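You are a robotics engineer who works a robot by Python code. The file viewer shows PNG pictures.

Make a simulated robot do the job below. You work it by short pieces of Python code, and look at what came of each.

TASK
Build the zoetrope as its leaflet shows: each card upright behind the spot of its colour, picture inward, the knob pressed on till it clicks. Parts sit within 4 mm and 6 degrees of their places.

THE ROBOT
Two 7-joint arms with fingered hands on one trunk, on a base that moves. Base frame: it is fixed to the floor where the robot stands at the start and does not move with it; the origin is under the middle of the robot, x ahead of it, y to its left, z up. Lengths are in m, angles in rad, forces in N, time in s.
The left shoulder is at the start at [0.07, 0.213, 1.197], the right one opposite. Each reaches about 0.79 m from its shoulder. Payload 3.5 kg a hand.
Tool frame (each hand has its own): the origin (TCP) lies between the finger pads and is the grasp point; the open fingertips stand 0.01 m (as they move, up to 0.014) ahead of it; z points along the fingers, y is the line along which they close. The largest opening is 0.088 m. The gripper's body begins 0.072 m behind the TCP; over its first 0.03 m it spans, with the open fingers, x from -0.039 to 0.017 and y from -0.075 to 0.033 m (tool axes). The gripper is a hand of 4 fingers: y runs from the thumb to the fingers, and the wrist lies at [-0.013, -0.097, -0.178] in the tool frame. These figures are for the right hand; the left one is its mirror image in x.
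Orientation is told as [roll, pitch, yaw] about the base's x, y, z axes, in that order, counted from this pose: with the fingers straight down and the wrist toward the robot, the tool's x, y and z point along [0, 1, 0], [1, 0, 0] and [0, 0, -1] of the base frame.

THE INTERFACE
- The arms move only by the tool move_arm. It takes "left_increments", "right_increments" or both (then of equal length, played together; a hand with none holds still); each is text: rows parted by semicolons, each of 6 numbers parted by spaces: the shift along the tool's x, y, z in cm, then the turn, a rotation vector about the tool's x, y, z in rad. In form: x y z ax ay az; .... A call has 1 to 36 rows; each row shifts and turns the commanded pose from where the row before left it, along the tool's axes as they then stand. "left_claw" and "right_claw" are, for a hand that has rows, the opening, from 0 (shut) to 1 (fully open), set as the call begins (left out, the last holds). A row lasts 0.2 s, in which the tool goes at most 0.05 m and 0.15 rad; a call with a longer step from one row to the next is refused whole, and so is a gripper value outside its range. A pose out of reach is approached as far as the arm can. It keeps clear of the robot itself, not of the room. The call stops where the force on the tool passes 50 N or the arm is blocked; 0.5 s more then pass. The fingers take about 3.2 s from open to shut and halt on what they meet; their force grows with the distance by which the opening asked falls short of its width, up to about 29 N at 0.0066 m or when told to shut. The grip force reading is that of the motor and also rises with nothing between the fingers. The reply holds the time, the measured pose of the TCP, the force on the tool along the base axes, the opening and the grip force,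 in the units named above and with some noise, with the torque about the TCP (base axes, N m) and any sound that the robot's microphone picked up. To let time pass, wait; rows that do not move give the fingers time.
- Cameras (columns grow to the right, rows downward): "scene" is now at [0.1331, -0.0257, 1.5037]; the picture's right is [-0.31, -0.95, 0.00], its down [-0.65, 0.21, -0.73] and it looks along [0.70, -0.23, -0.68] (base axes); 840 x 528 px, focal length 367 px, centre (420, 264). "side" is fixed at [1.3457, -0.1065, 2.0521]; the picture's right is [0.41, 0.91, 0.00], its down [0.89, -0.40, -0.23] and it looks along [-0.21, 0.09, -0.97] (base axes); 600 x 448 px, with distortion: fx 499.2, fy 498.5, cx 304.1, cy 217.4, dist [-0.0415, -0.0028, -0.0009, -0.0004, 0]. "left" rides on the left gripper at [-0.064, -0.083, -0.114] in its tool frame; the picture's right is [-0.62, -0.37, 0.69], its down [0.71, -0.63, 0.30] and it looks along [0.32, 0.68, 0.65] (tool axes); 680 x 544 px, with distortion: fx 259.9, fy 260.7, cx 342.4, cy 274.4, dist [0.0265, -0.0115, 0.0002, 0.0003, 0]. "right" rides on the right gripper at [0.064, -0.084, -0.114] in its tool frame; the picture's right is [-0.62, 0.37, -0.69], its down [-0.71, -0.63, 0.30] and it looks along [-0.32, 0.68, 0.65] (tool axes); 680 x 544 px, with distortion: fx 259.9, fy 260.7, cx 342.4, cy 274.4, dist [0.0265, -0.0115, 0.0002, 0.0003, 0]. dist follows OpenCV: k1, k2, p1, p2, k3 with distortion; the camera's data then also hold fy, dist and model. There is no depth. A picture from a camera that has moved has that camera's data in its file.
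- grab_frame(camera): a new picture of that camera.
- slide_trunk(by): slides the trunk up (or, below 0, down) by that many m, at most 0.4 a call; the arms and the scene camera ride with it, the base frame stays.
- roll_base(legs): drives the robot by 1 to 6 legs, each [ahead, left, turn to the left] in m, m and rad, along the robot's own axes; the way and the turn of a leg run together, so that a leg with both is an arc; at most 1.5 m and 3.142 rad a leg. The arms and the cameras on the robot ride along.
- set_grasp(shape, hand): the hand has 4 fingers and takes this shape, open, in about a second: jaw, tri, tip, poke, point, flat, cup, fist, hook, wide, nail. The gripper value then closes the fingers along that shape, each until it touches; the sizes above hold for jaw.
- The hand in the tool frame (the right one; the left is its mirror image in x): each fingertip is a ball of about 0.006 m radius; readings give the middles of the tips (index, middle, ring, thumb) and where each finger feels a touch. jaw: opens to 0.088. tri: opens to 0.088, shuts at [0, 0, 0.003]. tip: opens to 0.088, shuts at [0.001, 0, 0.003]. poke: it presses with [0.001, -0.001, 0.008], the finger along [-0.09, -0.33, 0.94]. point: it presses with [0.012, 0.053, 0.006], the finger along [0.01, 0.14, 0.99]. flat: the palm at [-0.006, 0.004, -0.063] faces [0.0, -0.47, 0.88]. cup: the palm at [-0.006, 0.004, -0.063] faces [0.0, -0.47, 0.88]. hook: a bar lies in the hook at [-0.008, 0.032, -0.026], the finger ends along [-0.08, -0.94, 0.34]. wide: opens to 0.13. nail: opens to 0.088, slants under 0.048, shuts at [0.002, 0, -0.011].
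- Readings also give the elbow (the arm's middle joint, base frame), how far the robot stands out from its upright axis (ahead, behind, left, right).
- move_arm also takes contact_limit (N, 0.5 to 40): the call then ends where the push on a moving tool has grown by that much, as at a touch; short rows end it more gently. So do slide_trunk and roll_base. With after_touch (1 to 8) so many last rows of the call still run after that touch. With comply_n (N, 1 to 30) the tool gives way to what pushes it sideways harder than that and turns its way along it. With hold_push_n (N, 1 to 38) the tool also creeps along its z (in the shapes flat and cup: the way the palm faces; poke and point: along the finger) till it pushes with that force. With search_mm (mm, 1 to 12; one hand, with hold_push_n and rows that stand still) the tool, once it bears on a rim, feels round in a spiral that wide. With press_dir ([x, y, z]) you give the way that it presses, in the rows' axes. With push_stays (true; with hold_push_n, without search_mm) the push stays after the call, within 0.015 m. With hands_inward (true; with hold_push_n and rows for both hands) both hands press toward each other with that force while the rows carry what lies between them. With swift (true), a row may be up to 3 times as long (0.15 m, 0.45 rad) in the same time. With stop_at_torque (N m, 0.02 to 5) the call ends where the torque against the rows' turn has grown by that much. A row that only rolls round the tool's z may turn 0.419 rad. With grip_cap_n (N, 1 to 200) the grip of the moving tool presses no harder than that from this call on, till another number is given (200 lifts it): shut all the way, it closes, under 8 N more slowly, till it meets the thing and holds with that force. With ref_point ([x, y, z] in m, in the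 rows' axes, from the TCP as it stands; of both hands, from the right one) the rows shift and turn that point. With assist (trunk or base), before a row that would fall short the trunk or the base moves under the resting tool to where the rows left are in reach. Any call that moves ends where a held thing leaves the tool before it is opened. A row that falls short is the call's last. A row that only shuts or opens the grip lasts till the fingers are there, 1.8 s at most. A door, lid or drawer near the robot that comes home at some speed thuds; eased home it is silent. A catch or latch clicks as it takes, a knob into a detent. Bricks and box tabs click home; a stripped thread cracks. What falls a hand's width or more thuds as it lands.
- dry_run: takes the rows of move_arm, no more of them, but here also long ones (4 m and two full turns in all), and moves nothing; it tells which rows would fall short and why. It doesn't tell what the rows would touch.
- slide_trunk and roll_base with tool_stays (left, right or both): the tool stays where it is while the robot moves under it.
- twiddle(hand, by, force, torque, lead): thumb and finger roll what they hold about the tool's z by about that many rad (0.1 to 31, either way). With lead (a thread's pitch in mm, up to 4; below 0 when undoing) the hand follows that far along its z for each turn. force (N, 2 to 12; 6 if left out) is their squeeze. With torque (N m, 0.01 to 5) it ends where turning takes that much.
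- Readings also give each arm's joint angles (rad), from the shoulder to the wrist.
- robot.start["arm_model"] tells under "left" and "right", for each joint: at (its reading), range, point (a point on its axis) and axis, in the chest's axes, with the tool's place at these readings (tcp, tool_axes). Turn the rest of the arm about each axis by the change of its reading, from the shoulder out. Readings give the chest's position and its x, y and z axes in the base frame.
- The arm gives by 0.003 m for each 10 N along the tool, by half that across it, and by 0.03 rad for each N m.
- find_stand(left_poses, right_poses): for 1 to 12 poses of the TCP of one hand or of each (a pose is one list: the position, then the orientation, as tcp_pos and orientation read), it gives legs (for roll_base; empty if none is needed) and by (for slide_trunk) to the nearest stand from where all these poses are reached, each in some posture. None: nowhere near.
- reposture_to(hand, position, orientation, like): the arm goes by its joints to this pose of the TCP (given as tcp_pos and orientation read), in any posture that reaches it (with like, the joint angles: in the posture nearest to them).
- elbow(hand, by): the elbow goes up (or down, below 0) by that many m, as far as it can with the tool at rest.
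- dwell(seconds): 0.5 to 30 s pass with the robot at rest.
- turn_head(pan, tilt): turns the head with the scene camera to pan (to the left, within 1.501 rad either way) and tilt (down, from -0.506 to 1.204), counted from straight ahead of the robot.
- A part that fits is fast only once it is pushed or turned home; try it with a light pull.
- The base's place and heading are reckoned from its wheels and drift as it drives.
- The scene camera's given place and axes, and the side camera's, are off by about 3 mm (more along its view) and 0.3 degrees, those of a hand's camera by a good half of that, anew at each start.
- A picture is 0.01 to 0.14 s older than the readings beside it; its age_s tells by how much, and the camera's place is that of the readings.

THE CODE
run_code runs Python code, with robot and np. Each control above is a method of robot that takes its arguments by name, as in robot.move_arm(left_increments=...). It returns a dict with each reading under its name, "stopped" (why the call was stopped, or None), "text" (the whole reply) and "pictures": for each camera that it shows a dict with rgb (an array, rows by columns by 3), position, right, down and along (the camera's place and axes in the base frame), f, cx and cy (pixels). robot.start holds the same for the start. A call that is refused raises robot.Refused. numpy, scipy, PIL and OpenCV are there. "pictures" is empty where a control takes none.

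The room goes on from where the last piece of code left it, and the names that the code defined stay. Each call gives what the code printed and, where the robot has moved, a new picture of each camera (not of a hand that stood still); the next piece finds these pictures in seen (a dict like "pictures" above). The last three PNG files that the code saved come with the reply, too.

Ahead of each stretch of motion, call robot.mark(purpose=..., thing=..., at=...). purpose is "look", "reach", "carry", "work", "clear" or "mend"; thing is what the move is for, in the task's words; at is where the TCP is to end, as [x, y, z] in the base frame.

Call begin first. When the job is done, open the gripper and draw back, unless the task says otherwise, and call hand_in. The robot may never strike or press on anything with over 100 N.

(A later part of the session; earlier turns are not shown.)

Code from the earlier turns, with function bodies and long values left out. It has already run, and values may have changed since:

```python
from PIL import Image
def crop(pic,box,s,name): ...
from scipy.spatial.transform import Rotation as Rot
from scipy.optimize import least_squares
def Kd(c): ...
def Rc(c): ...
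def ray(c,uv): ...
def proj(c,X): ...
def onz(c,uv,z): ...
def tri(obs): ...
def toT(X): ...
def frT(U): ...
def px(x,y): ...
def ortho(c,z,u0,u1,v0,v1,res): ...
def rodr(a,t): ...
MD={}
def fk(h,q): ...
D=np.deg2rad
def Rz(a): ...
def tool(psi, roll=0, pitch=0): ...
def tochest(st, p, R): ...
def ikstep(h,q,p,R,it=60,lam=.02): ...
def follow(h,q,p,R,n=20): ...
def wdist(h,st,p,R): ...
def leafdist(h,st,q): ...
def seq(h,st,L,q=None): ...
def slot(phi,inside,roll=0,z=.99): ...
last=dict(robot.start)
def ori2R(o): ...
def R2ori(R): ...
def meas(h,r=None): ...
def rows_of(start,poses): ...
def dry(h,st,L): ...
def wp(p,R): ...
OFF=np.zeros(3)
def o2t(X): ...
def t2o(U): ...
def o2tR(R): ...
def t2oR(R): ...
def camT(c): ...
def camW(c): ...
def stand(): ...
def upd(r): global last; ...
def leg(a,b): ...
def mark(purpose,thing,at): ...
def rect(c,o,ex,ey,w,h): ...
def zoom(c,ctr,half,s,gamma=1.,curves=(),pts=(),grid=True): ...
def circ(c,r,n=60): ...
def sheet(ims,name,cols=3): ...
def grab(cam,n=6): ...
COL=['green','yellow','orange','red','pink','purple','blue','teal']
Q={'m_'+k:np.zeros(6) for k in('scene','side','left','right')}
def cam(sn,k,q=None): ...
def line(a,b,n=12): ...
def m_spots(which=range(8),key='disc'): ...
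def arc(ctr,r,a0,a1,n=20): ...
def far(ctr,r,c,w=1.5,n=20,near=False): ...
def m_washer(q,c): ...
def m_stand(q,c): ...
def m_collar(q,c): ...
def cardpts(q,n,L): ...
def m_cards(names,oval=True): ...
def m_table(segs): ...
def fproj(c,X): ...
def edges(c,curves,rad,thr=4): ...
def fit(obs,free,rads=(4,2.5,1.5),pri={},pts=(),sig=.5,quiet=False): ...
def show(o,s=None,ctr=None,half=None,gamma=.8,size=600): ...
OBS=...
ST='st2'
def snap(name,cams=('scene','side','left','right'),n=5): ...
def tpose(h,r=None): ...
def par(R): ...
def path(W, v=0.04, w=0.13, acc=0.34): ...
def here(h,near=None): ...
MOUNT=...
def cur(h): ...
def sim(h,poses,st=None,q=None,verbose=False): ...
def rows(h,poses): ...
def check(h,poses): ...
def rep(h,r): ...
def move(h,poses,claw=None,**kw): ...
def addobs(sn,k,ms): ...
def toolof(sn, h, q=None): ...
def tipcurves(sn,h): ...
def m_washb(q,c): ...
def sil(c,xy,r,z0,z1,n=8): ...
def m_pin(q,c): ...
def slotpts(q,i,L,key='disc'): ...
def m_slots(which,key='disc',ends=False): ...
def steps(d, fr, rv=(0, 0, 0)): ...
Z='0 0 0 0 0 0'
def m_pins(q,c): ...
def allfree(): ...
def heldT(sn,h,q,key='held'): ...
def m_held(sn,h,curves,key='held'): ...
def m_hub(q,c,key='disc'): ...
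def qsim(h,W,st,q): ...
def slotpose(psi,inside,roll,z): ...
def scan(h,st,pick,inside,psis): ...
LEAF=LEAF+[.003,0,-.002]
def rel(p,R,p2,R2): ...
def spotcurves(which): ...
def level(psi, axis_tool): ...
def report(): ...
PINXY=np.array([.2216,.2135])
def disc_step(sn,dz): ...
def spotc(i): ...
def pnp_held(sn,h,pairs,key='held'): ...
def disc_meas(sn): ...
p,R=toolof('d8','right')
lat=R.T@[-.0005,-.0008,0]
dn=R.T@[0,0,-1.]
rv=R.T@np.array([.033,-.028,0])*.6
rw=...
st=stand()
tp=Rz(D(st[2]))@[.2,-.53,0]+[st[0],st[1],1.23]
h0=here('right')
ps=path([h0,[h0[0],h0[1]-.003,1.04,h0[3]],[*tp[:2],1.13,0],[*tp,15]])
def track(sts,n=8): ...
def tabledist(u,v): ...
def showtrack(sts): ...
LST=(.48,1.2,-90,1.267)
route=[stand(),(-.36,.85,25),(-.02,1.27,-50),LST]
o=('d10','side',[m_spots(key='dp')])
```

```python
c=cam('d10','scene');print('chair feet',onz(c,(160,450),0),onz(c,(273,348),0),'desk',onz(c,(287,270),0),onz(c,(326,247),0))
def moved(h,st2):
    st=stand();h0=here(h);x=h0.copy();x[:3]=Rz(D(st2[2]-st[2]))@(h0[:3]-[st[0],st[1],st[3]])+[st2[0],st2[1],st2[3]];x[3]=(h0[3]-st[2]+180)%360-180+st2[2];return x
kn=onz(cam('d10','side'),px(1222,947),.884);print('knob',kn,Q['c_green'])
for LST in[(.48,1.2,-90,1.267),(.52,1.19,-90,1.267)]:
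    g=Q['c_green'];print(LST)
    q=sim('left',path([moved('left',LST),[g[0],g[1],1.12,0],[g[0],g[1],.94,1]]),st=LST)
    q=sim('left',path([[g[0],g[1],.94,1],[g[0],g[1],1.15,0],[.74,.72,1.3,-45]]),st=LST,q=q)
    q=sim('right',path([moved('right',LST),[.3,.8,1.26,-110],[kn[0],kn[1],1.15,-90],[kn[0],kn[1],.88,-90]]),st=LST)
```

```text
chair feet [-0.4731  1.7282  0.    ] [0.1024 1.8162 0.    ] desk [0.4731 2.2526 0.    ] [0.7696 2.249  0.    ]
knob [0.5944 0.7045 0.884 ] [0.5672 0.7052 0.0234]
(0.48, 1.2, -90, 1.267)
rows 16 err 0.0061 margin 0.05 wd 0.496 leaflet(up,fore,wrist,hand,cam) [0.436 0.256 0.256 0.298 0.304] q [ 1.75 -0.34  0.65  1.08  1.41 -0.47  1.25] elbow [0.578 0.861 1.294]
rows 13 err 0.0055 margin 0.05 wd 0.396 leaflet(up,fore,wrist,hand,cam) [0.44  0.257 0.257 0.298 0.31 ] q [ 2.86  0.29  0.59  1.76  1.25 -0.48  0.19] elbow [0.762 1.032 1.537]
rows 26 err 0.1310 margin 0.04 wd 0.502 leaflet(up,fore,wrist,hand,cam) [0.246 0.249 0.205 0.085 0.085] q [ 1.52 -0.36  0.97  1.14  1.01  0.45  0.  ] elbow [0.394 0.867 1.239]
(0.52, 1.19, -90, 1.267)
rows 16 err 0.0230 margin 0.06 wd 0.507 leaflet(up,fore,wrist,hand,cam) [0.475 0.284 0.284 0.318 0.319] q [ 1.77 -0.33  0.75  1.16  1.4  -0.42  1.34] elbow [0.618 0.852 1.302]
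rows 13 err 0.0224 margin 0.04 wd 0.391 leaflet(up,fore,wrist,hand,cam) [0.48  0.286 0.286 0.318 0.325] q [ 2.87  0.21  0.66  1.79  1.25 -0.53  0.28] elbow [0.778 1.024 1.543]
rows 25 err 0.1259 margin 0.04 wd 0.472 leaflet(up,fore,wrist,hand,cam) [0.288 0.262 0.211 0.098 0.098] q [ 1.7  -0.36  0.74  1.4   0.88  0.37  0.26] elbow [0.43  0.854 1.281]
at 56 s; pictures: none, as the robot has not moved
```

```python
def dryst(h,st,poses):
    s0=stand();Zr=Rz(D(s0[2]-st[2]));ps=[(Zr@(p-[st[0],st[1],st[3]])+[s0[0],s0[1],s0[3]],Zr@R) for p,R in poses]
    print('   dry:',robot.dry_run(**{h+'_increments':rows(h,ps)})['text'].split('\n')[0][:300])
for LST in[(.30,1.19,-60,1.267),(.38,1.19,-65,1.267),(.42,1.19,-60,1.267)]:
    print(LST,moved('left',LST),moved('right',LST))
    ps=path([moved('left',LST),[g[0],g[1],1.12,0],[g[0],g[1],.94,1]]);q=sim('left',ps,st=LST);dryst('left',LST,ps)
    q=sim('left',path([[g[0],g[1],.94,1],[g[0],g[1],1.15,0],[.8,.85,1.3,-35]]),st=LST,q=q)
    ps=path([moved('right',LST),[.25,.62,1.23,-100],[kn[0]-.02,kn[1]-.01,1.12,-90],[kn[0],kn[1],.88,-90]]);q=sim('right',ps,st=LST);dryst('right',LST,ps)
```

```text
(0.3, 1.19, -60, 1.267) [  0.7066   0.7983   1.266  -60.1147   0.1146   0.0573] [  -0.0605    0.7507    1.2279 -104.576     0.1146   -0.0573]
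rows 13 err 0.0479 margin 0.12 wd 0.545 leaflet(up,fore,wrist,hand,cam) [0.446 0.306 0.306 0.336 0.333] q [ 1.75 -0.28  0.81  1.11  1.2  -0.08  0.86] elbow [0.568 0.948 1.299]
   dry: left hand would fall short: row 9, 10, 11 (row 9: the arm would meet the robot's body; short by 0.018 m and 0.035 rad; another posture of the arm reaches the last pose; with assist the robot looks for a place from which the rows are in reach)
rows 14 err 0.0474 margin 0.07 wd 0.439 leaflet(up,fore,wrist,hand,cam) [0.45  0.308 0.308 0.336 0.335] q [ 2.76  0.34  0.53  1.57  1.01 -0.44 -0.17] elbow [0.654 1.171 1.522]
rows 24 err 0.0702 margin 0.04 wd 0.530 leaflet(up,fore,wrist,hand,cam) [0.196 0.239 0.265 0.082 0.082] q [ 1.5  -0.36  0.81  0.81  1.13  0.2   0.27] elbow [0.39  0.857 1.229]
   dry: right hand would fall short: row 6, 7, 8, 9, 10, 11, 12, 13, 14, 15, 16, 17, 18, 19, 20, 21 (row 6: the arm would meet the robot's body; short by 0.027 m and 0.0 rad; another posture of the arm reaches the last pose; with assist the robot looks for a place from which the rows are in reach)
(0.38, 1.19, -65, 1.267) [  0.751    0.7643   1.266  -65.1147   0.1146   0.0573] [  -0.0174    0.7838    1.2279 -109.576     0.1146   -0.0573]
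rows 14 err 0.0470 margin 0.04 wd 0.541 leaflet(up,fore,wrist,hand,cam) [0.47  0.31  0.31  0.34  0.337] q [ 1.76 -0.36  0.84  1.13  1.27 -0.15  1.02] elbow [0.602 0.925 1.3  ]
   dry: left hand would fall short: row 9, 10, 11, 12 (row 9: the arm would meet the robot's body; short by 0.023 m and 0.07 rad; no clear posture reaches the last pose from here; it does with the base 0.0 m ahead and -0.1 to the left; it does with the tool turned by [-0.244, -0.087, 0.0] rad about the base
rows 14 err 0.0463 margin 0.04 wd 0.391 leaflet(up,fore,wrist,hand,cam) [0.475 0.311 0.311 0.34  0.339] q [ 2.81  0.43  0.78  1.78  1.29 -0.37 -0.01] elbow [0.743 1.164 1.522]
rows 23 err 0.0180 margin 0.04 wd 0.484 leaflet(up,fore,wrist,hand,cam) [0.242 0.306 0.275 0.097 0.097] q [ 1.73 -0.36  0.56  1.3   0.93  0.14  0.62] elbow [0.438 0.844 1.286]
   dry: right hand would fall short: row 6, 7, 8, 9, 10, 11, 12, 13, 14, 15, 16, 17, 18, 19, 20, 21 (row 6: the arm would meet the robot's body; short by 0.016 m and 0.017 rad; another posture of the arm reaches the last pose; with assist the robot looks for a place from which the rows are in reach)
(0.42, 1.19, -60, 1.267) [  0.8266   0.7983   1.266  -60.1147   0.1146   0.0573] [   0.0595    0.7507    1.2279 -104.576     0.1146   -0.0573]
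rows 14 err 0.0934 margin 0.13 wd 0.568 leaflet(up,fore,wrist,hand,cam) [0.555 0.382 0.382 0.395 0.378] q [ 1.75 -0.27  1.01  1.29  1.17  0.02  1.  ] elbow [0.688 0.949 1.303]
   dry: left hand would fall short: row 7, 8, 9, 10, 11 (row 7: the arm would meet the robot's body; short by 0.013 m and 0.035 rad; no clear posture reaches the last pose from here; it does with the base 0.0 m ahead and -0.2 to the left; it does with the tool turned by [0.07, -0.262, 0.0] rad about the bas
rows 14 err 0.0928 margin 0.04 wd 0.396 leaflet(up,fore,wrist,hand,cam) [0.559 0.383 0.383 0.395 0.378] q [ 2.83  0.24  0.78  1.78  1.14 -0.47  0.12] elbow [0.735 1.17  1.539]
rows 21 err 0.0001 margin 0.04 wd 0.438 leaflet(up,fore,wrist,hand,cam) [0.266 0.327 0.278 0.1   0.1  ] q [ 1.88 -0.36  0.32  1.62  0.71  0.17  0.9 ] elbow [0.501 0.85  1.324]
   dry: right hand would fall short: row 6, 7, 8, 9, 10, 11, 12, 13, 14, 15, 16, 17, 18 (row 6: the arm would meet the robot's body; short by 0.01 m and 0.0 rad; another posture of the arm reaches the last pose; with assist the robot looks for a place from which the rows are in reach)
at 56 s; pictures: scene, side
```

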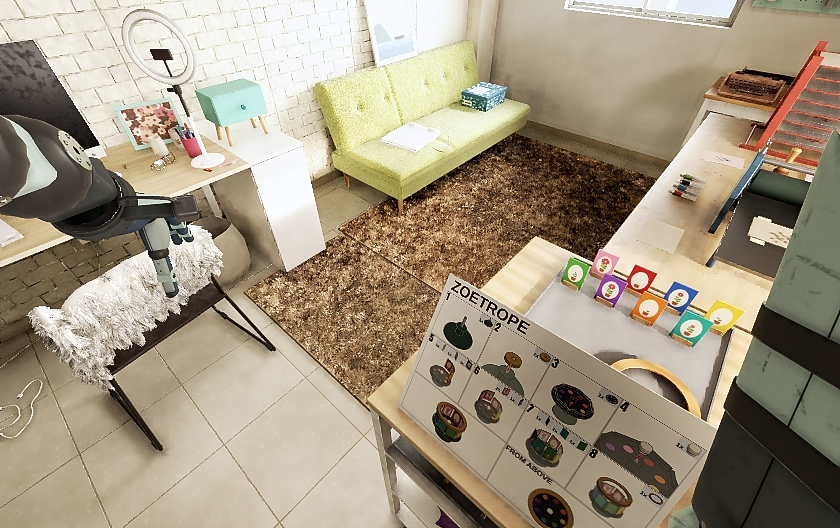

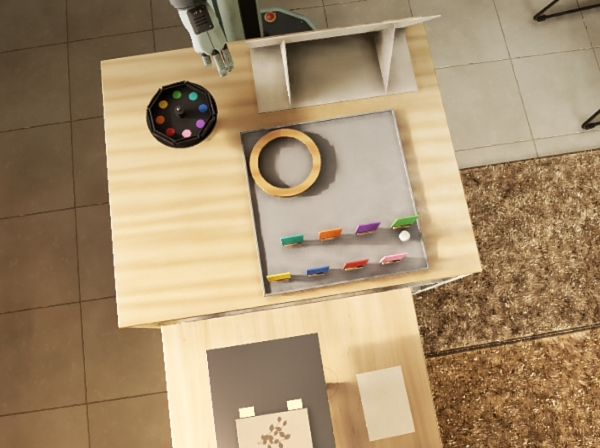

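```python
for LA in[(.30,1.2,-90,1.267),(.36,1.2,-90,1.267),(.25,1.2,-78,1.267)]:
    print(LA,moved('left',LA))
    ps=path([moved('left',LA),[g[0],g[1],1.12,0],[g[0],g[1],.94,1]]);q=sim('left',ps,st=LA);dryst('left',LA,ps)
for LB in[(.45,1.2,-50,1.267),(.5,1.2,-45,1.267),(.4,1.2,-35,1.267)]:
    m=moved('right',LB);print(LB,m)
    ps=path([m,[kn[0]-.04,kn[1]-.03,1.18,-85],[kn[0],kn[1],1.05,-85],[kn[0],kn[1],.88,-85]]);q=sim('right',ps,st=LB);dryst('right',LB,ps)
```

```text
(0.3, 1.2, -90, 1.267) [  0.4563   0.6574   1.266  -90.1147   0.1146   0.0573]
rows 16 err 0.0001 margin 0.18 wd 0.445 leaflet(up,fore,wrist,hand,cam) [0.405 0.249 0.249 0.291 0.278] q [ 1.88  0.09  0.51  1.48  1.22 -0.23  1.23] elbow [0.526 0.845 1.334]
   dry: every row is in reach
(0.36, 1.2, -90, 1.267) [  0.5163   0.6574   1.266  -90.1147   0.1146   0.0573]
rows 16 err 0.0001 margin 0.15 wd 0.454 leaflet(up,fore,wrist,hand,cam) [0.416 0.249 0.249 0.291 0.291] q [ 1.85 -0.06  0.56  1.4   1.27 -0.32  1.29] elbow [0.541 0.844 1.326]
   dry: every row is in reach
(0.25, 1.2, -78, 1.267) [  0.5157   0.7018   1.266  -78.1147   0.1146   0.0573]
rows 15 err 0.0001 margin 0.21 wd 0.486 leaflet(up,fore,wrist,hand,cam) [0.372 0.245 0.245 0.291 0.293] q [ 1.8  -0.09  0.52  1.19  1.21 -0.27  0.99] elbow [0.494 0.886 1.31 ]
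   dry: every row is in reach
(0.45, 1.2, -50, 1.267) [  0.1713   0.7047   1.2279 -94.576    0.1146  -0.0573]
rows 19 err 0.0787 margin 0.04 wd 0.384 leaflet(up,fore,wrist,hand,cam) [0.284 0.314 0.271 0.103 0.103] q [ 1.93 -0.36 -0.01  1.91  0.41  0.36  1.05] elbow [0.582 0.873 1.339]
   dry: right hand would fall short: row 6, 7, 8, 9, 10, 11, 12, 13, 14, 15, 16, 17, 18, 19 (row 6: the arm would meet the robot's body; short by 0.027 m and 0.017 rad; another posture of the arm reaches the last pose; with assist the robot looks for a place from which the rows are in reach)
(0.5, 1.2, -45, 1.267) [  0.2655   0.6823   1.2279 -89.576    0.1146  -0.0573]
rows 17 err 0.0183 margin 0.04 wd 0.340 leaflet(up,fore,wrist,hand,cam) [0.319 0.338 0.293 0.143 0.143] q [ 1.89 -0.36 -0.22  2.11  0.26  0.56  1.13] elbow [0.659 0.877 1.328]
   dry: right hand would fall short: row 6, 7, 8, 9, 10, 11, 12, 13, 14, 15, 16 (row 6: the arm would meet the robot's body; short by 0.018 m and 0.0 rad; another posture of the arm reaches the last pose; with assist the robot looks for a place from which the rows are in reach)
(0.4, 1.2, -35, 1.267) [  0.2589   0.6495   1.2279 -79.576    0.1146  -0.0573]
rows 17 err 0.0499 margin 0.05 wd 0.369 leaflet(up,fore,wrist,hand,cam) [0.269 0.331 0.288 0.139 0.139] q [ 1.89 -0.34 -0.23  1.98  0.28  0.35  1.23] elbow [0.611 0.906 1.329]
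   dry: right hand would fall short: row 6, 7, 8, 9, 10, 12, 13, 14, 15 (row 6: the arm would meet the robot's body; short by 0.028 m and 0.0 rad; another posture of the arm reaches the last pose; with assist the robot looks for a place from which the rows are in reach)
at 56 s; pictures: scene, side
```

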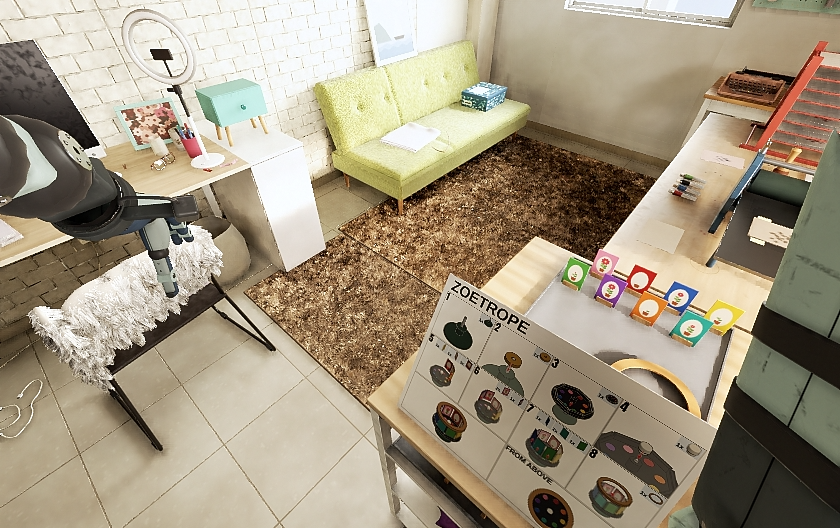

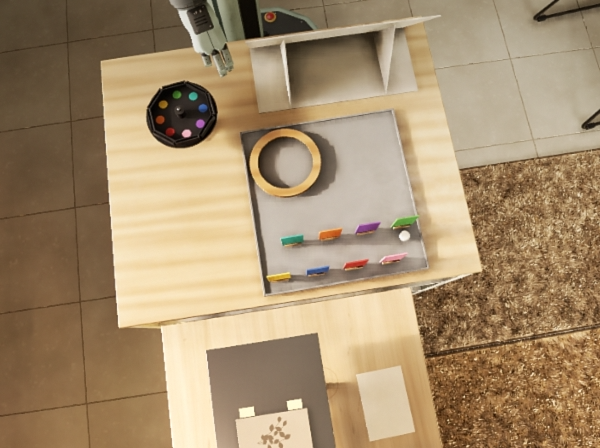

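```python
LA=(.33,1.21,-86,1.267)
route=[stand(),(-.39,.85,25),(-.03,1.29,-50),LA];showtrack(route)
mark('reach','green card',[g[0],g[1],.94])
r=upd(robot.roll_base(legs=[leg(a,b) for a,b in zip(route[:-1],route[1:])]));print(r['stopped'],r['time_s'],stand())
def newstand(name):
    global ST
    Q[name]=OFF.copy();ST=name
newstand('st3');s=snap('l1')
```

```text
-0.33 0.52 53 gap 0.061 [-0.12  1.05  1.27] [0.22 0.36 1.23]
-0.36 0.60 46 gap 0.092 [-0.09  1.1   1.27] [0.16 0.37 1.23]
-0.38 0.68 39 gap 0.112 [-0.05  1.15  1.27] [0.11 0.39 1.23]
-0.39 0.77 32 gap 0.123 [-0.01  1.19  1.27] [0.06 0.42 1.23]
-0.39 0.85 25 gap 0.123 [0.04 1.22 1.27] [0.02 0.45 1.23]
-0.37 0.97 10 gap 0.114 [0.14 1.22 1.27] [-0.08  0.48  1.23]
-0.32 1.08 -5 gap 0.111 [0.23 1.19 1.27] [-0.17  0.53  1.23]
-0.24 1.18 -20 gap 0.115 [0.32 1.14 1.27] [-0.24  0.61  1.23]
-0.14 1.25 -35 gap 0.125 [0.39 1.06 1.27] [-0.29  0.7   1.23]
-0.03 1.29 -50 gap 0.141 [0.44 0.97 1.27] [-0.31  0.79  1.23]
0.04 1.29 -57 gap 0.142 [0.47 0.92 1.27] [-0.29  0.84  1.23]
0.12 1.29 -64 gap 0.135 [0.49 0.86 1.27] [-0.27  0.88  1.23]
0.19 1.27 -72 gap 0.119 [0.51 0.8  1.27] [-0.25  0.91  1.23]
0.26 1.24 -79 gap 0.094 [0.52 0.74 1.27] [-0.22  0.94  1.23]
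0.33 1.21 -86 gap 0.060 [0.52 0.68 1.27] [-0.19  0.97  1.23]
None 64.3 (np.float64(0.3172656774229903), np.float64(1.212830174928007), np.float64(-85.66221921359025), 1.2736)
at 64 s; pictures: scene, right, left, side
```

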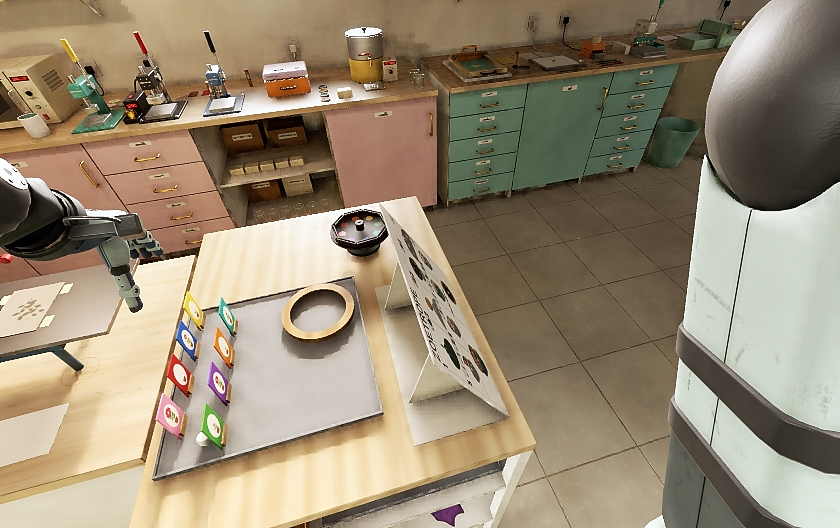

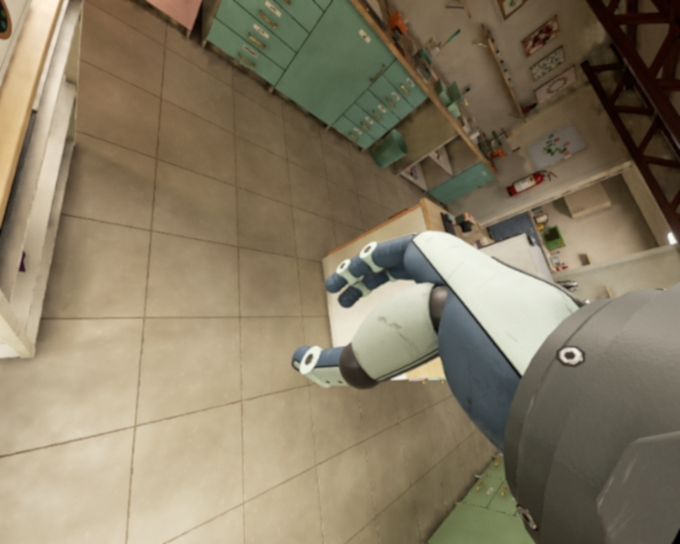

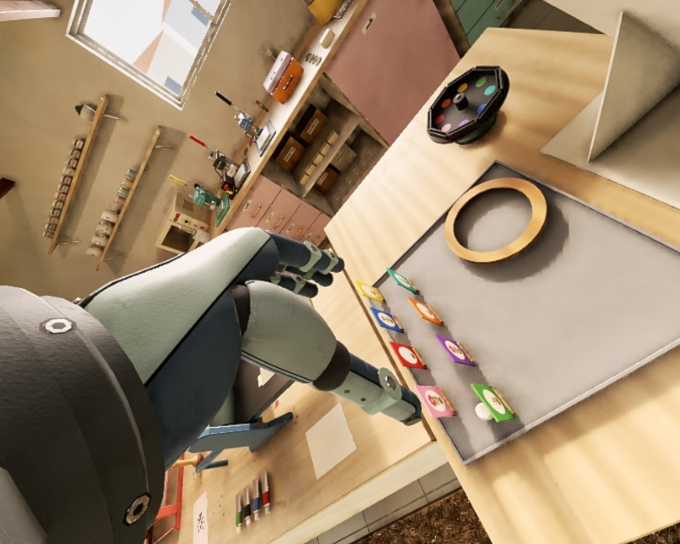

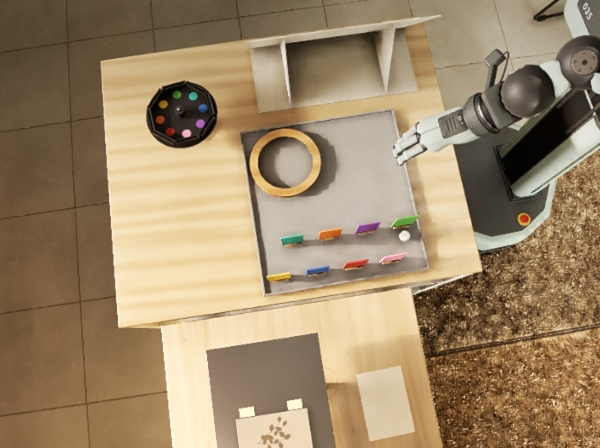

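```python
print(last['chest axes'],last['left_orientation'],last['trunk travel left (down, up)'])
def corner(a,b): return lambda q:np.array([a*q['table'][2],b*q['table'][3],0])@Rz(q['table'][5]).T+[q['table'][0],q['table'][1],q['table'][4]]
def rough(pts):
    f=lambda x:np.concatenate([fproj(cam(sn,k,{**Q,ST:x}),X(Q)[None])[0]-uv for sn,k,X,uv in pts])
    s=least_squares(f,Q[ST],x_scale=.001);Q[ST]=s.x;print('rough',s.x,s.fun)
rough([('l1','scene',corner(0,1),(537,445)),('l1','scene',corner(0,0),(415,196)),('l1','scene',corner(1,0),(204,234)),('l1','left',corner(0,0),(487,28)),('l1','left',corner(1,0),(324,229))])
o1=addobs('l1','scene',[m_cards(['green','pink','purple','red','teal']),m_table([('l',.02,.5),('r',.25,.95),('f',.05,.95)])])
o2=addobs('l1','left',[m_cards(['green','purple','red','orange']),m_table([('l',.8,.95),('r',.02,.1),('r',.55,.95),('f',.02,.3)])])
fit([o1,o2],[ST,'e_l1scene','e_l1left'],rads=(4,2,1.5));OFF[:]=Q[ST];print(stand())
kn=tri([(cam('l1','scene'),(201,438)),(cam('l1','left'),(482,410)),(cam('l1','side'),px(1222,947))]);print(kn);kn=kn[0]
sheet([show(o1),show(o2)]+[zoom(cam('l1',k),fproj(cam('l1',k),kn[None])[0],30,10,pts=[kn]) for k in('scene','left','side')],'a.png')
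```

```text
[[-0.2005, -0.9797, 0.0025], [0.9791, -0.2003, 0.0358], [-0.0346, 0.0097, 0.9994]] [-0.001, 0.001, -1.773] [-0.831, 0.009]
rough [-0.017   0.0151 -0.0263] [-0.0321  0.1142  0.4177  0.0919 -0.2342  0.5074 -0.4683 -0.9117 -0.9261  0.0818]
l1/scene:225,0.20 l1/left:186,0.18
st3 [-0.0169  0.0179 -0.0239] +- [0.0011 0.0008 0.001 ]
e_l1scene [-0.0001  0.0004 -0.0001  0.0004 -0.0005 -0.0013] +- [0.0008 0.0007 0.0007 0.0007 0.0009 0.0009]
e_l1left [ 0.0001 -0.0004 -0.0004 -0.0012 -0.0004  0.0014] +- [0.0008 0.0007 0.0005 0.0008 0.0008 0.001 ]
(np.float64(0.3268274053727204), np.float64(1.2150486517736325), np.float64(-87.36794664947708), 1.2736)
(array([0.5966, 0.7054, 0.8847]), [array([ 1.3, -1.6]), array([0.7, 0.9]), array([0.6, 0.8])])
at 64 s; pictures: a.png
```

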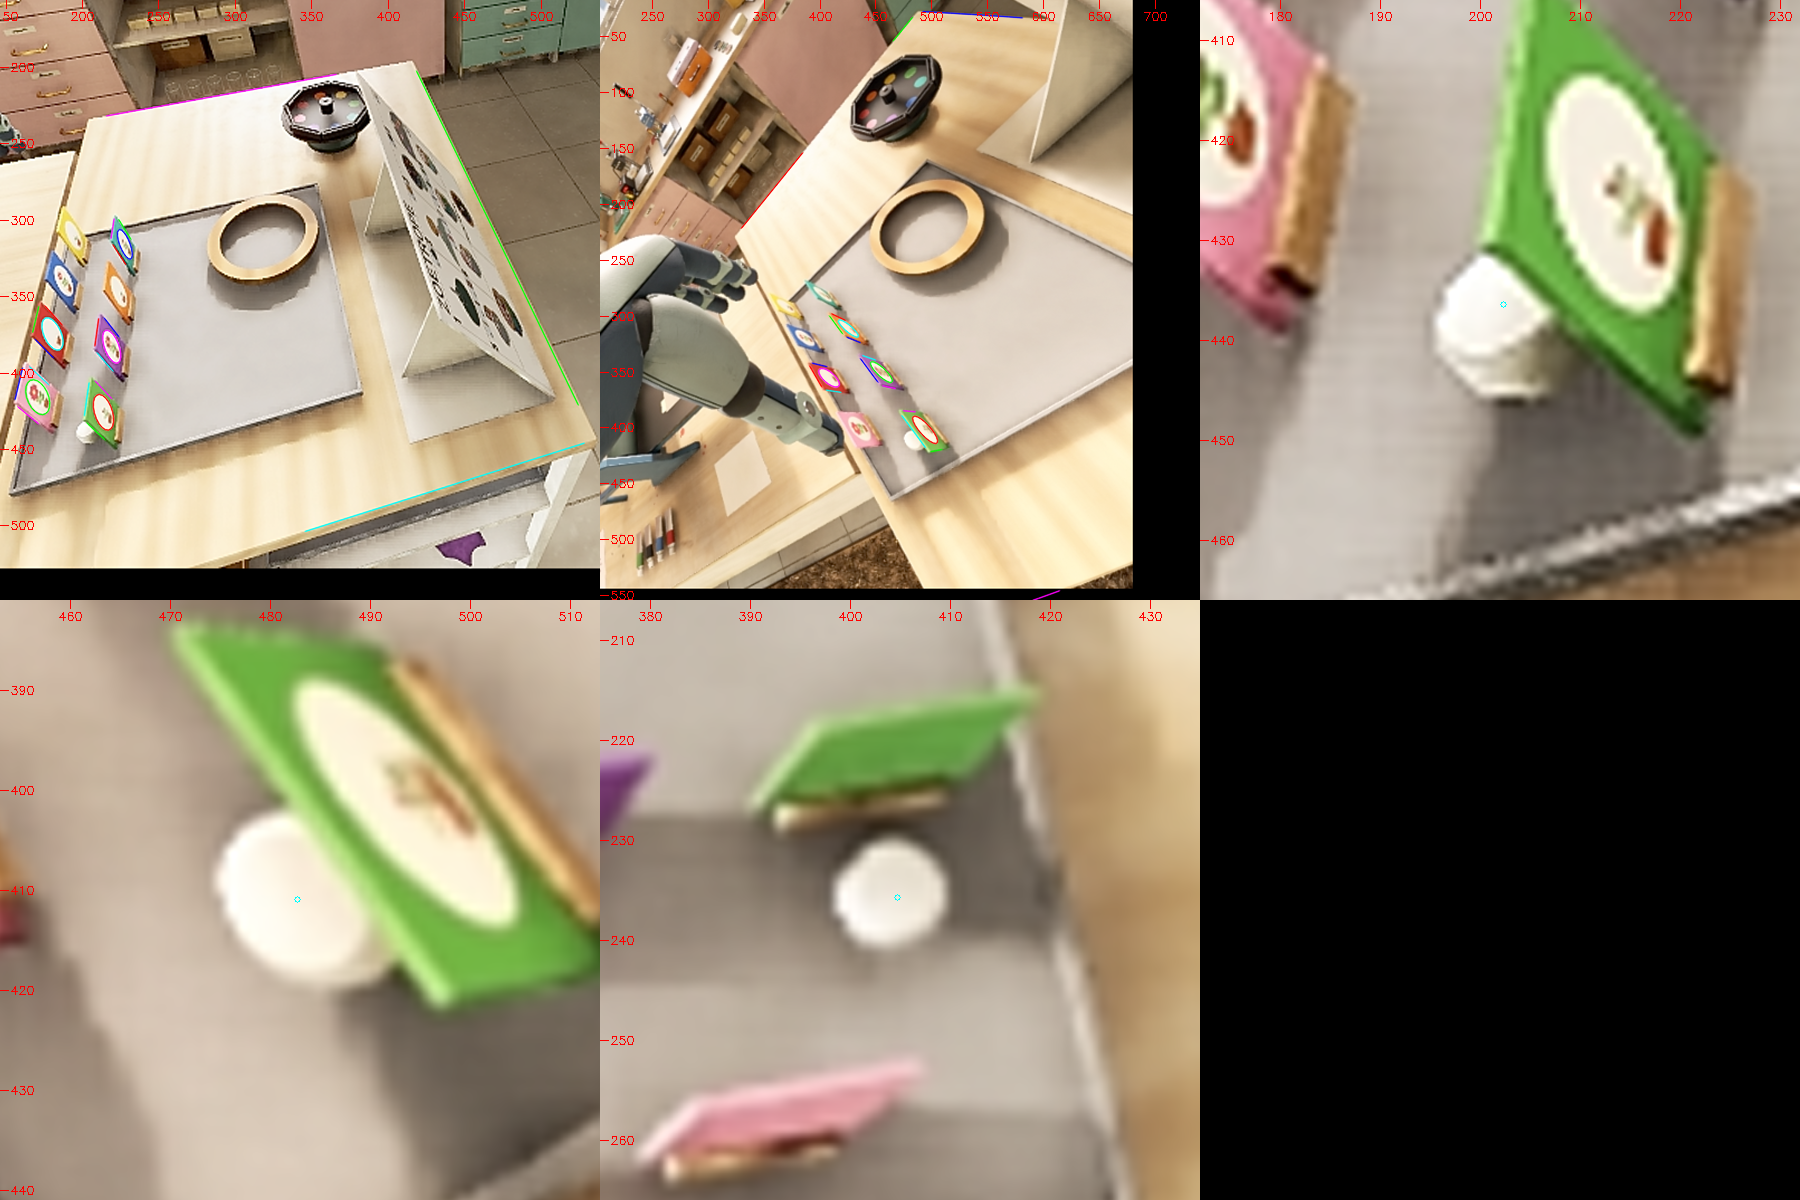

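```python
def chestT(st=None):
    if st is not None: return np.array([st[0],st[1],st[3]]),Rz(D(st[2]))
    U,_,V=np.linalg.svd(np.array(last['chest axes']).T);return o2t(last['chest position']),o2tR(U@V)
def sim(h,poses,st=None,q=None,verbose=False):
    cp,cR=chestT(st);q=np.array(last[h+'_joint angles']) if q is None else q;we=0;cl=np.full(5,9.);mg=9
    for p,R in poses:
        q,e=ikstep(h,q,cR.T@(p-cp),cR.T@R);we=max(we,e)
        P,Rr,pts,_=fk(h,q);ch=np.vstack([pts[[1,3,4,5]],P,P+Rr@MOUNT[h][0]])@cR.T+cp
        dd=[np.linalg.norm(np.linspace(ch[i],ch[i+1],10)[:,None]-LEAF[None],axis=2).min() for i in range(5)];cl=np.minimum(cl,dd)
        mg=min(mg,np.minimum(q-MD[h]['rng'][:,0],MD[h]['rng'][:,1]-q).min())
        if verbose: print(np.round(q,2),np.round(dd,3),np.round(p,3))
    print(f'rows {len(poses)} err {we:.4f} margin {mg:.2f} wd {np.linalg.norm(ch[3]-ch[0]):.3f} leaflet',np.round(cl,3),'q',np.round(q,2),'elbow',np.round(ch[1],3));return q
r=upd(robot.set_grasp(shape='tri',hand='left'))
g=Q['c_green'];CA=np.rad2deg(np.mean([Q['c_'+n][2] for n in COL]));print(CA,[Q['c_'+n] for n in COL])
ps=path([here('left'),[g[0],g[1],1.12,CA],[g[0],g[1],.985,CA]]);q=check('left',ps)
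r=move('left',ps,claw=.33);print(r['left_fingertips'])
s=snap('g1',('left','scene','side'))
o=addobs('g1','left',[m_cards(['green','purple','orange'])]);fit([o],['e_g1left'],rads=(6,3,1.5))
p,R=toolof('g1','left');print('card top in tool',R.T@(np.r_[g[:2],Q['cardsz'][2]]-p),par(R))
Image.fromarray(show(o,size=1100)).save('a.png')
```

```text
1.1781546786503403 [array([0.5672, 0.7052, 0.0234]), array([0.652 , 0.3947, 0.0162]), array([0.5702, 0.5267, 0.0201]), array([0.6491, 0.5731, 0.0248]), array([0.6491, 0.6625, 0.024 ]), array([0.5687, 0.6159, 0.0262]), array([0.6509, 0.484 , 0.0177]), array([0.5712, 0.4374, 0.012 ])]
rows 15 err 0.0001 margin 0.19 wd 0.461 leaflet [0.411 0.257 0.257 0.294 0.294] q [ 1.91  0.06  0.54  1.37  1.24 -0.3   1.09] elbow [0.512 0.875 1.359]
every row is in reach
t 69.5 stop None at [ 0.5696  0.701   0.9834  0.9828 -0.2292  0.1719] F [-0.4098 -0.4148 -0.4   ] T [-0.02, 0.0, 0.0] gap 0.0294 grip 0.2 
  q [1.955, 0.01, 0.426, 1.403, 1.115, -0.367, 1.155] elbow [0.5517 0.8724 1.3546] {"left joints allow a turn about the tool's z of": [5.411, -2.618]}
[[-0.0064, 0.0213, 0.0032], [0.0059, 0.0197, 0.0026], [0.0211, -0.0059, -0.0463], [0.0006, -0.0209, 0.0025]]
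g1/left:99,0.22
e_g1left [-0.0003 -0.001  -0.0008 -0.0007  0.0001  0.0014] +- [0.0002 0.0002 0.0002 0.001  0.001  0.0007]
card top in tool [ 0.0058 -0.0024  0.0325] [ 1.0463 -0.1535  0.1422]
at 69 s; pictures: scene, left, side, a.png
```

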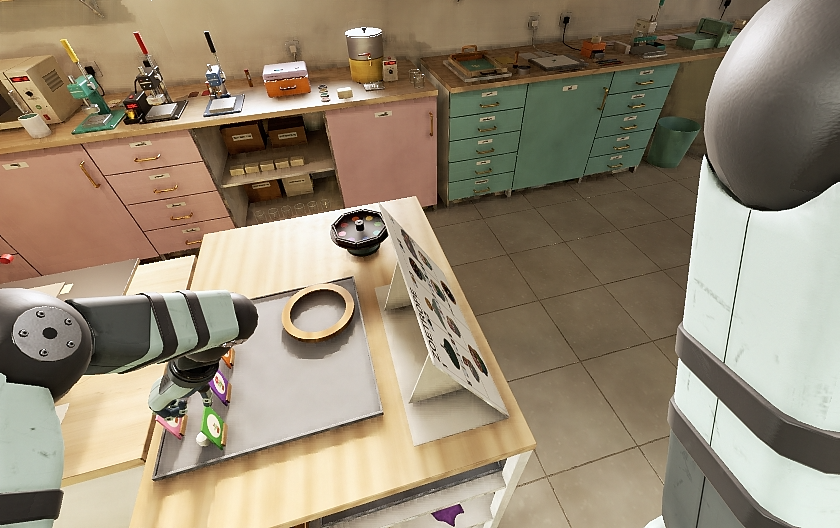

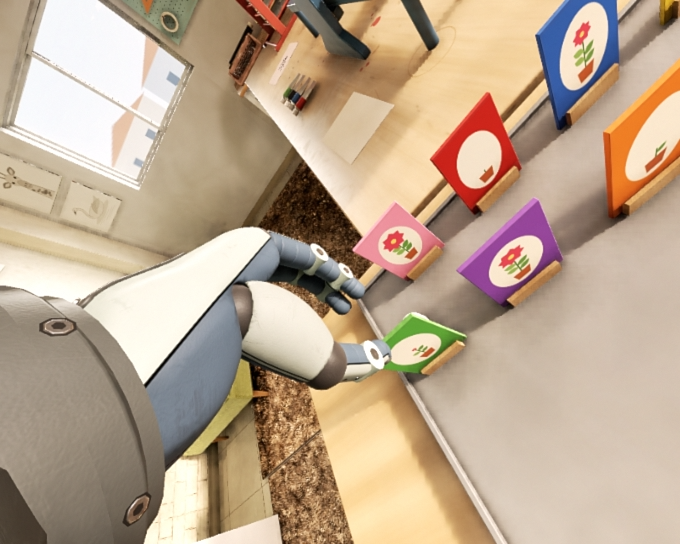

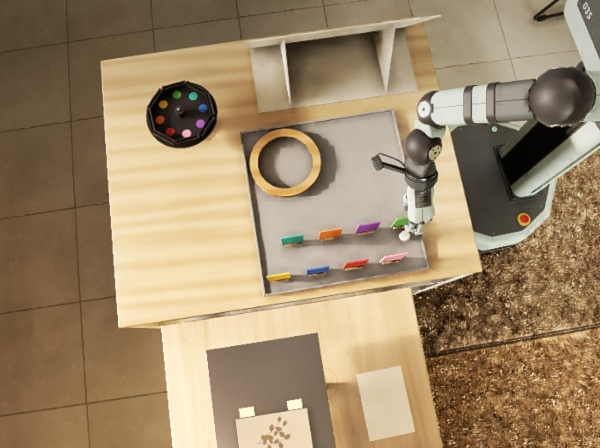

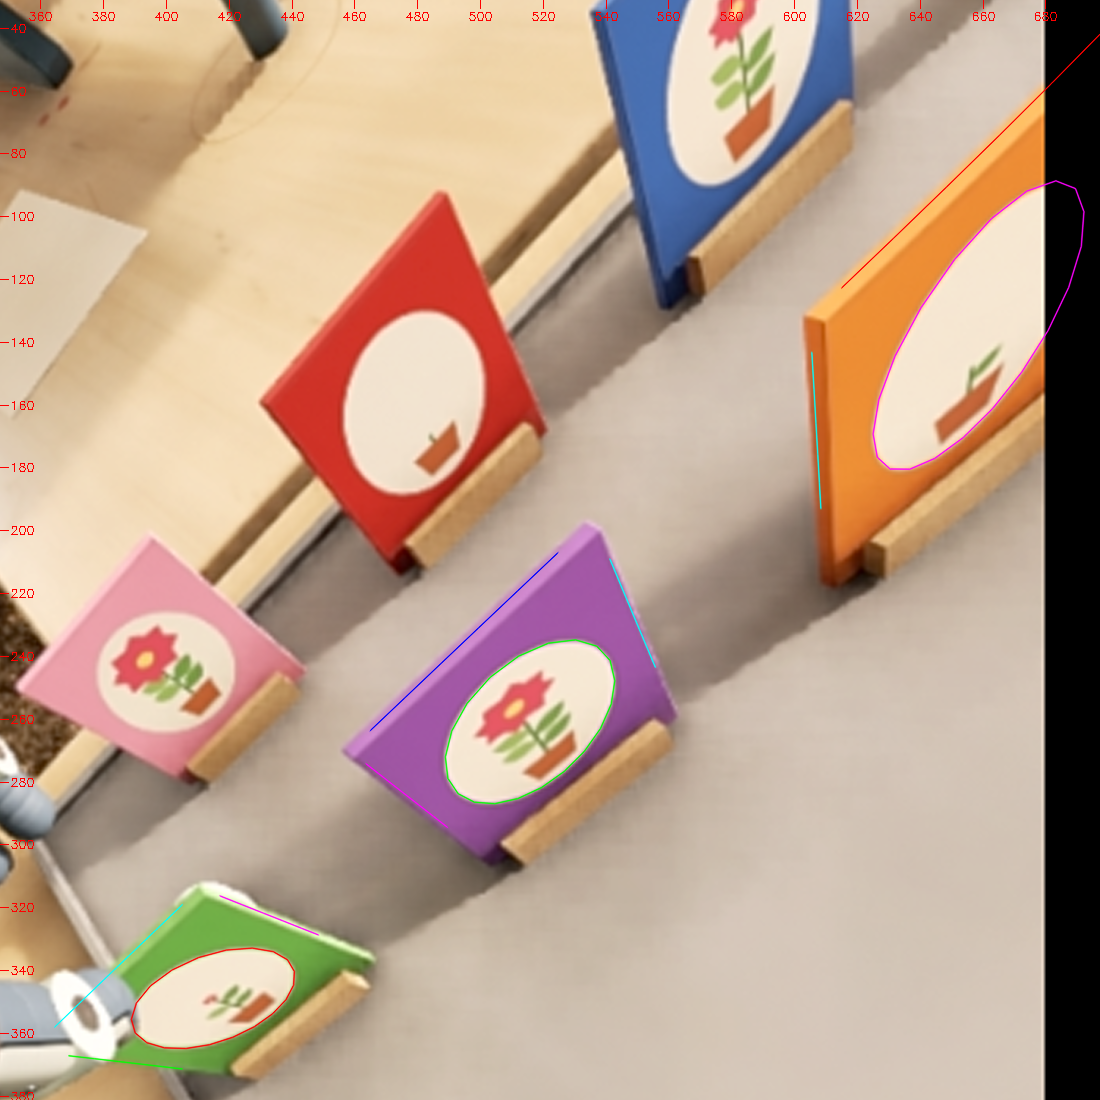

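```python
Q['ct']=np.array([.0016]);Q['cb']=np.array([.864])
def m_cards(names,oval=True,full=False):
    def f(q,c):
        w,z0,z1=q['cardsz'];o=[];ht=q['ct'][0]
        for n in names:
            cl=Rz(-q['c_'+n][2])@(c['position']-[q['c_'+n][0],q['c_'+n][1],0]);t=-ht*np.sign(cl[0])
            o.append(cardpts(q,n,line([t,-w*.8,z1],[t,w*.8,z1],6)))
            for s in(-1,1):
                vis=s*cl[1]>.0252;tt=t if vis else -t
                o.append(cardpts(q,n,line([tt,s*w,z0+.025],[tt,s*w,z1-.008],6)))
                if full and s*cl[1]>.05: o+=[cardpts(q,n,line([-t,s*w,z0+.025],[-t,s*w,z1-.008],6)),cardpts(q,n,line([-t*.4,s*w,q['cb'][0]],[t*.4,s*w,q['cb'][0]],3))]
            if full: o.append(cardpts(q,n,line([-t,-w*.8,z1],[-t,w*.8,z1],6)))
            if oval and t>0:
                a=np.linspace(0,2*np.pi,21);o.append(cardpts(q,n,np.c_[0*a-ht,q['oval'][0]*np.cos(a),q['oval'][2]+q['oval'][1]*np.sin(a)]))
        return o
    return f
o=addobs('g1','left',[m_cards(['green','purple','orange'],full=True),m_cards(['pink','red','blue']),m_table([('l',.75,.85)])])
oo=[x for x in OBS if x[0] in('l1','g1')]
fit(oo,[ST,'e_l1scene','e_l1left','e_g1left','m_left','ct','cb','cardsz','oval']+['c_'+n for n in COL],pri={**{'c_'+n:(Q['c_'+n].copy(),np.array([.0007,.0007,.008])) for n in COL},'cardsz':(Q['cardsz'].copy(),np.array([.001,1e-5,.0003])),'m_left':(Q['m_left'].copy(),np.array([.0012]*6))},rads=(2,1.5))
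OFF[:]=Q[ST];g=Q['c_green'];CA=np.rad2deg(np.mean([Q['c_'+n][2] for n in COL]))
p,R=toolof('g1','left');print('card top in tool',R.T@(np.r_[g[:2],Q['cardsz'][2]]-p),par(R),CA)
c=cam('g1','left');sheet([show(o,size=900,ctr=(520,220),half=170),zoom(c,(385,325),60,7.5,curves=tipcurves('g1','left'))],'a.png')
```

```text
l1/scene:225,0.15 l1/left:186,0.15 g1/left:252,0.14
st3 [-0.0165  0.0172 -0.0227] +- [0.0011 0.0009 0.0013]
e_l1scene [-0.0001  0.0006 -0.0006  0.0006 -0.0005 -0.0005] +- [0.0007 0.0007 0.0007 0.0007 0.0009 0.0009]
e_l1left [ 0.0004  0.      0.0004 -0.0007 -0.0006  0.0004] +- [0.0008 0.0008 0.0007 0.001  0.001  0.0009]
e_g1left [-0.0002 -0.0006 -0.0006  0.     -0.0001  0.0003] +- [0.0008 0.0008 0.0006 0.001  0.001  0.001 ]
m_left [ 0.0005  0.0006  0.0023 -0.0005 -0.0013  0.0021] +- [0.0007 0.0007 0.0007 0.001  0.0009 0.0009]
ct [0.0016] +- [0.]
cb [0.8623] +- [0.0007]
cardsz [0.0258 0.865  0.9514] +- [0.0001 0.     0.0003]
oval [0.0183 0.0285 0.9113] +- [0.0001 0.0001 0.0003]
c_green [0.5672 0.7054 0.0222] +- [0.0003 0.0003 0.004 ]
c_yellow [0.652  0.3947 0.0162] +- [0.0007 0.0007 0.008 ]
c_orange [0.5702 0.5266 0.0136] +- [0.0003 0.0003 0.0046]
c_red [0.6499 0.5734 0.022 ] +- [0.0003 0.0003 0.005 ]
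c_pink [0.6485 0.6627 0.0207] +- [0.0003 0.0003 0.0059]
c_purple [0.5688 0.616  0.0193] +- [0.0003 0.0002 0.004 ]
c_blue [0.6512 0.4841 0.0195] +- [0.0003 0.0003 0.005 ]
c_teal [0.5718 0.4376 0.011 ] +- [0.0004 0.0005 0.0068]
card top in tool [ 0.0057 -0.0023  0.0323] [ 1.0512 -0.1107  0.1285] 1.034876772918355
at 69 s; pictures: a.png
```

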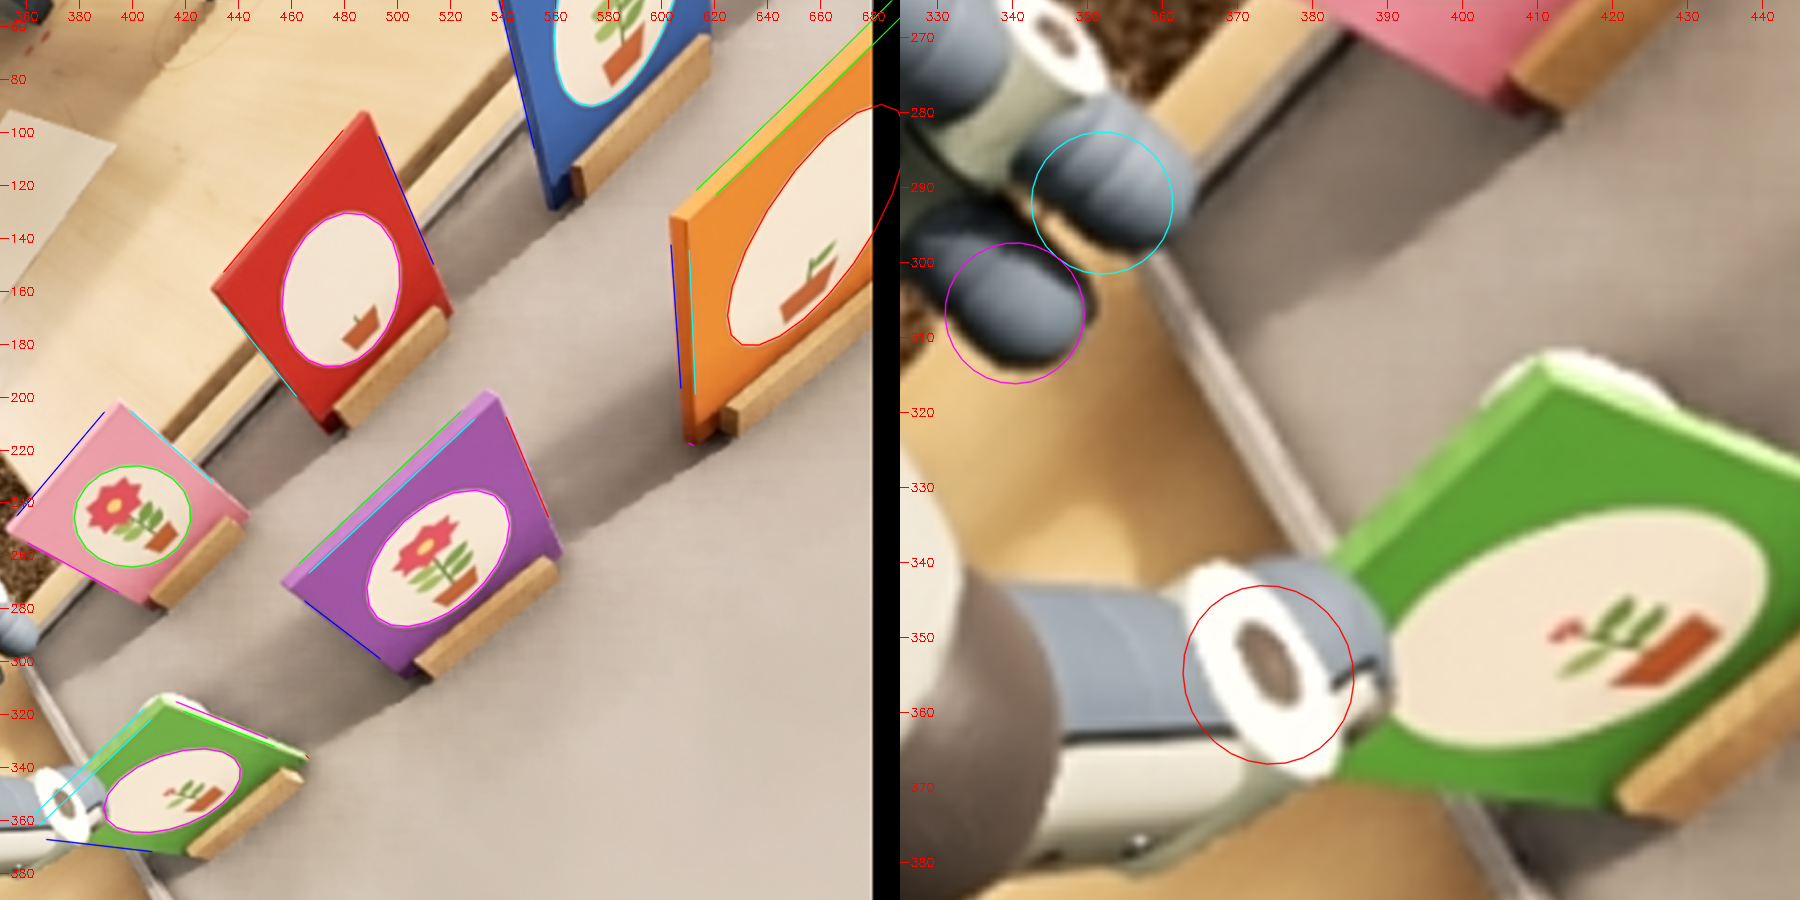

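```python
r=move('left',steps([.0062,-.0019,.0493],[1,2,2,1]))
s=snap('g2',('left',))
r=move('left',Z,claw=0,grip_cap_n=12);print(r['left_fingertips'])
s=snap('g3',('left','scene'))
sheet([zoom(cam(n,'left'),(385,325),80,5) for n in('g2','g3')],'a.png')
```

```text
t 70.7 stop None at [ 0.5682  0.7088  0.9368  1.0501 -0.2292  0.1146] F [-0.4123 -0.003  -0.2   ] T [0.0, 0.01, 0.0] gap 0.0294 grip 0.1 
  q [1.84, -0.005, 0.41, 1.365, 1.075, -0.305, 1.211] elbow [0.5468 0.8645 1.3212] {"left joints allow a turn about the tool's z of": [5.585, -2.793]}
t 72.4 stop None at [ 0.5685  0.7086  0.9365  1.0501 -0.2292  0.1146] F [-0.9245  0.3813 -0.6   ] T [0.01, -0.03, -0.01] gap 0.0 grip 11.9 
  q [1.838, -0.005, 0.408, 1.363, 1.075, -0.307, 1.21] elbow [0.546  0.863  1.3221] {'left_mean force': [0.08, -0.08, 0.17], 'left_touch': [[-0.0075, -0.0018, 0.0034], [0.0078, -0.0017, 0.0035], None, [0.0003, -0.0039, 0.0025]], 'right_mean force': [-0.07, 0.25, 0.0], "left joints allow a turn about the tool's z of": [5.585, -2.793]}
[[-0.0071, 0.0013, 0.003], [0.0072, 0.0035, 0.0039], [0.0206, -0.0053, -0.0485], [0.0, -0.0086, 0.002]]
at 72 s; pictures: scene, left, side, a.png
```

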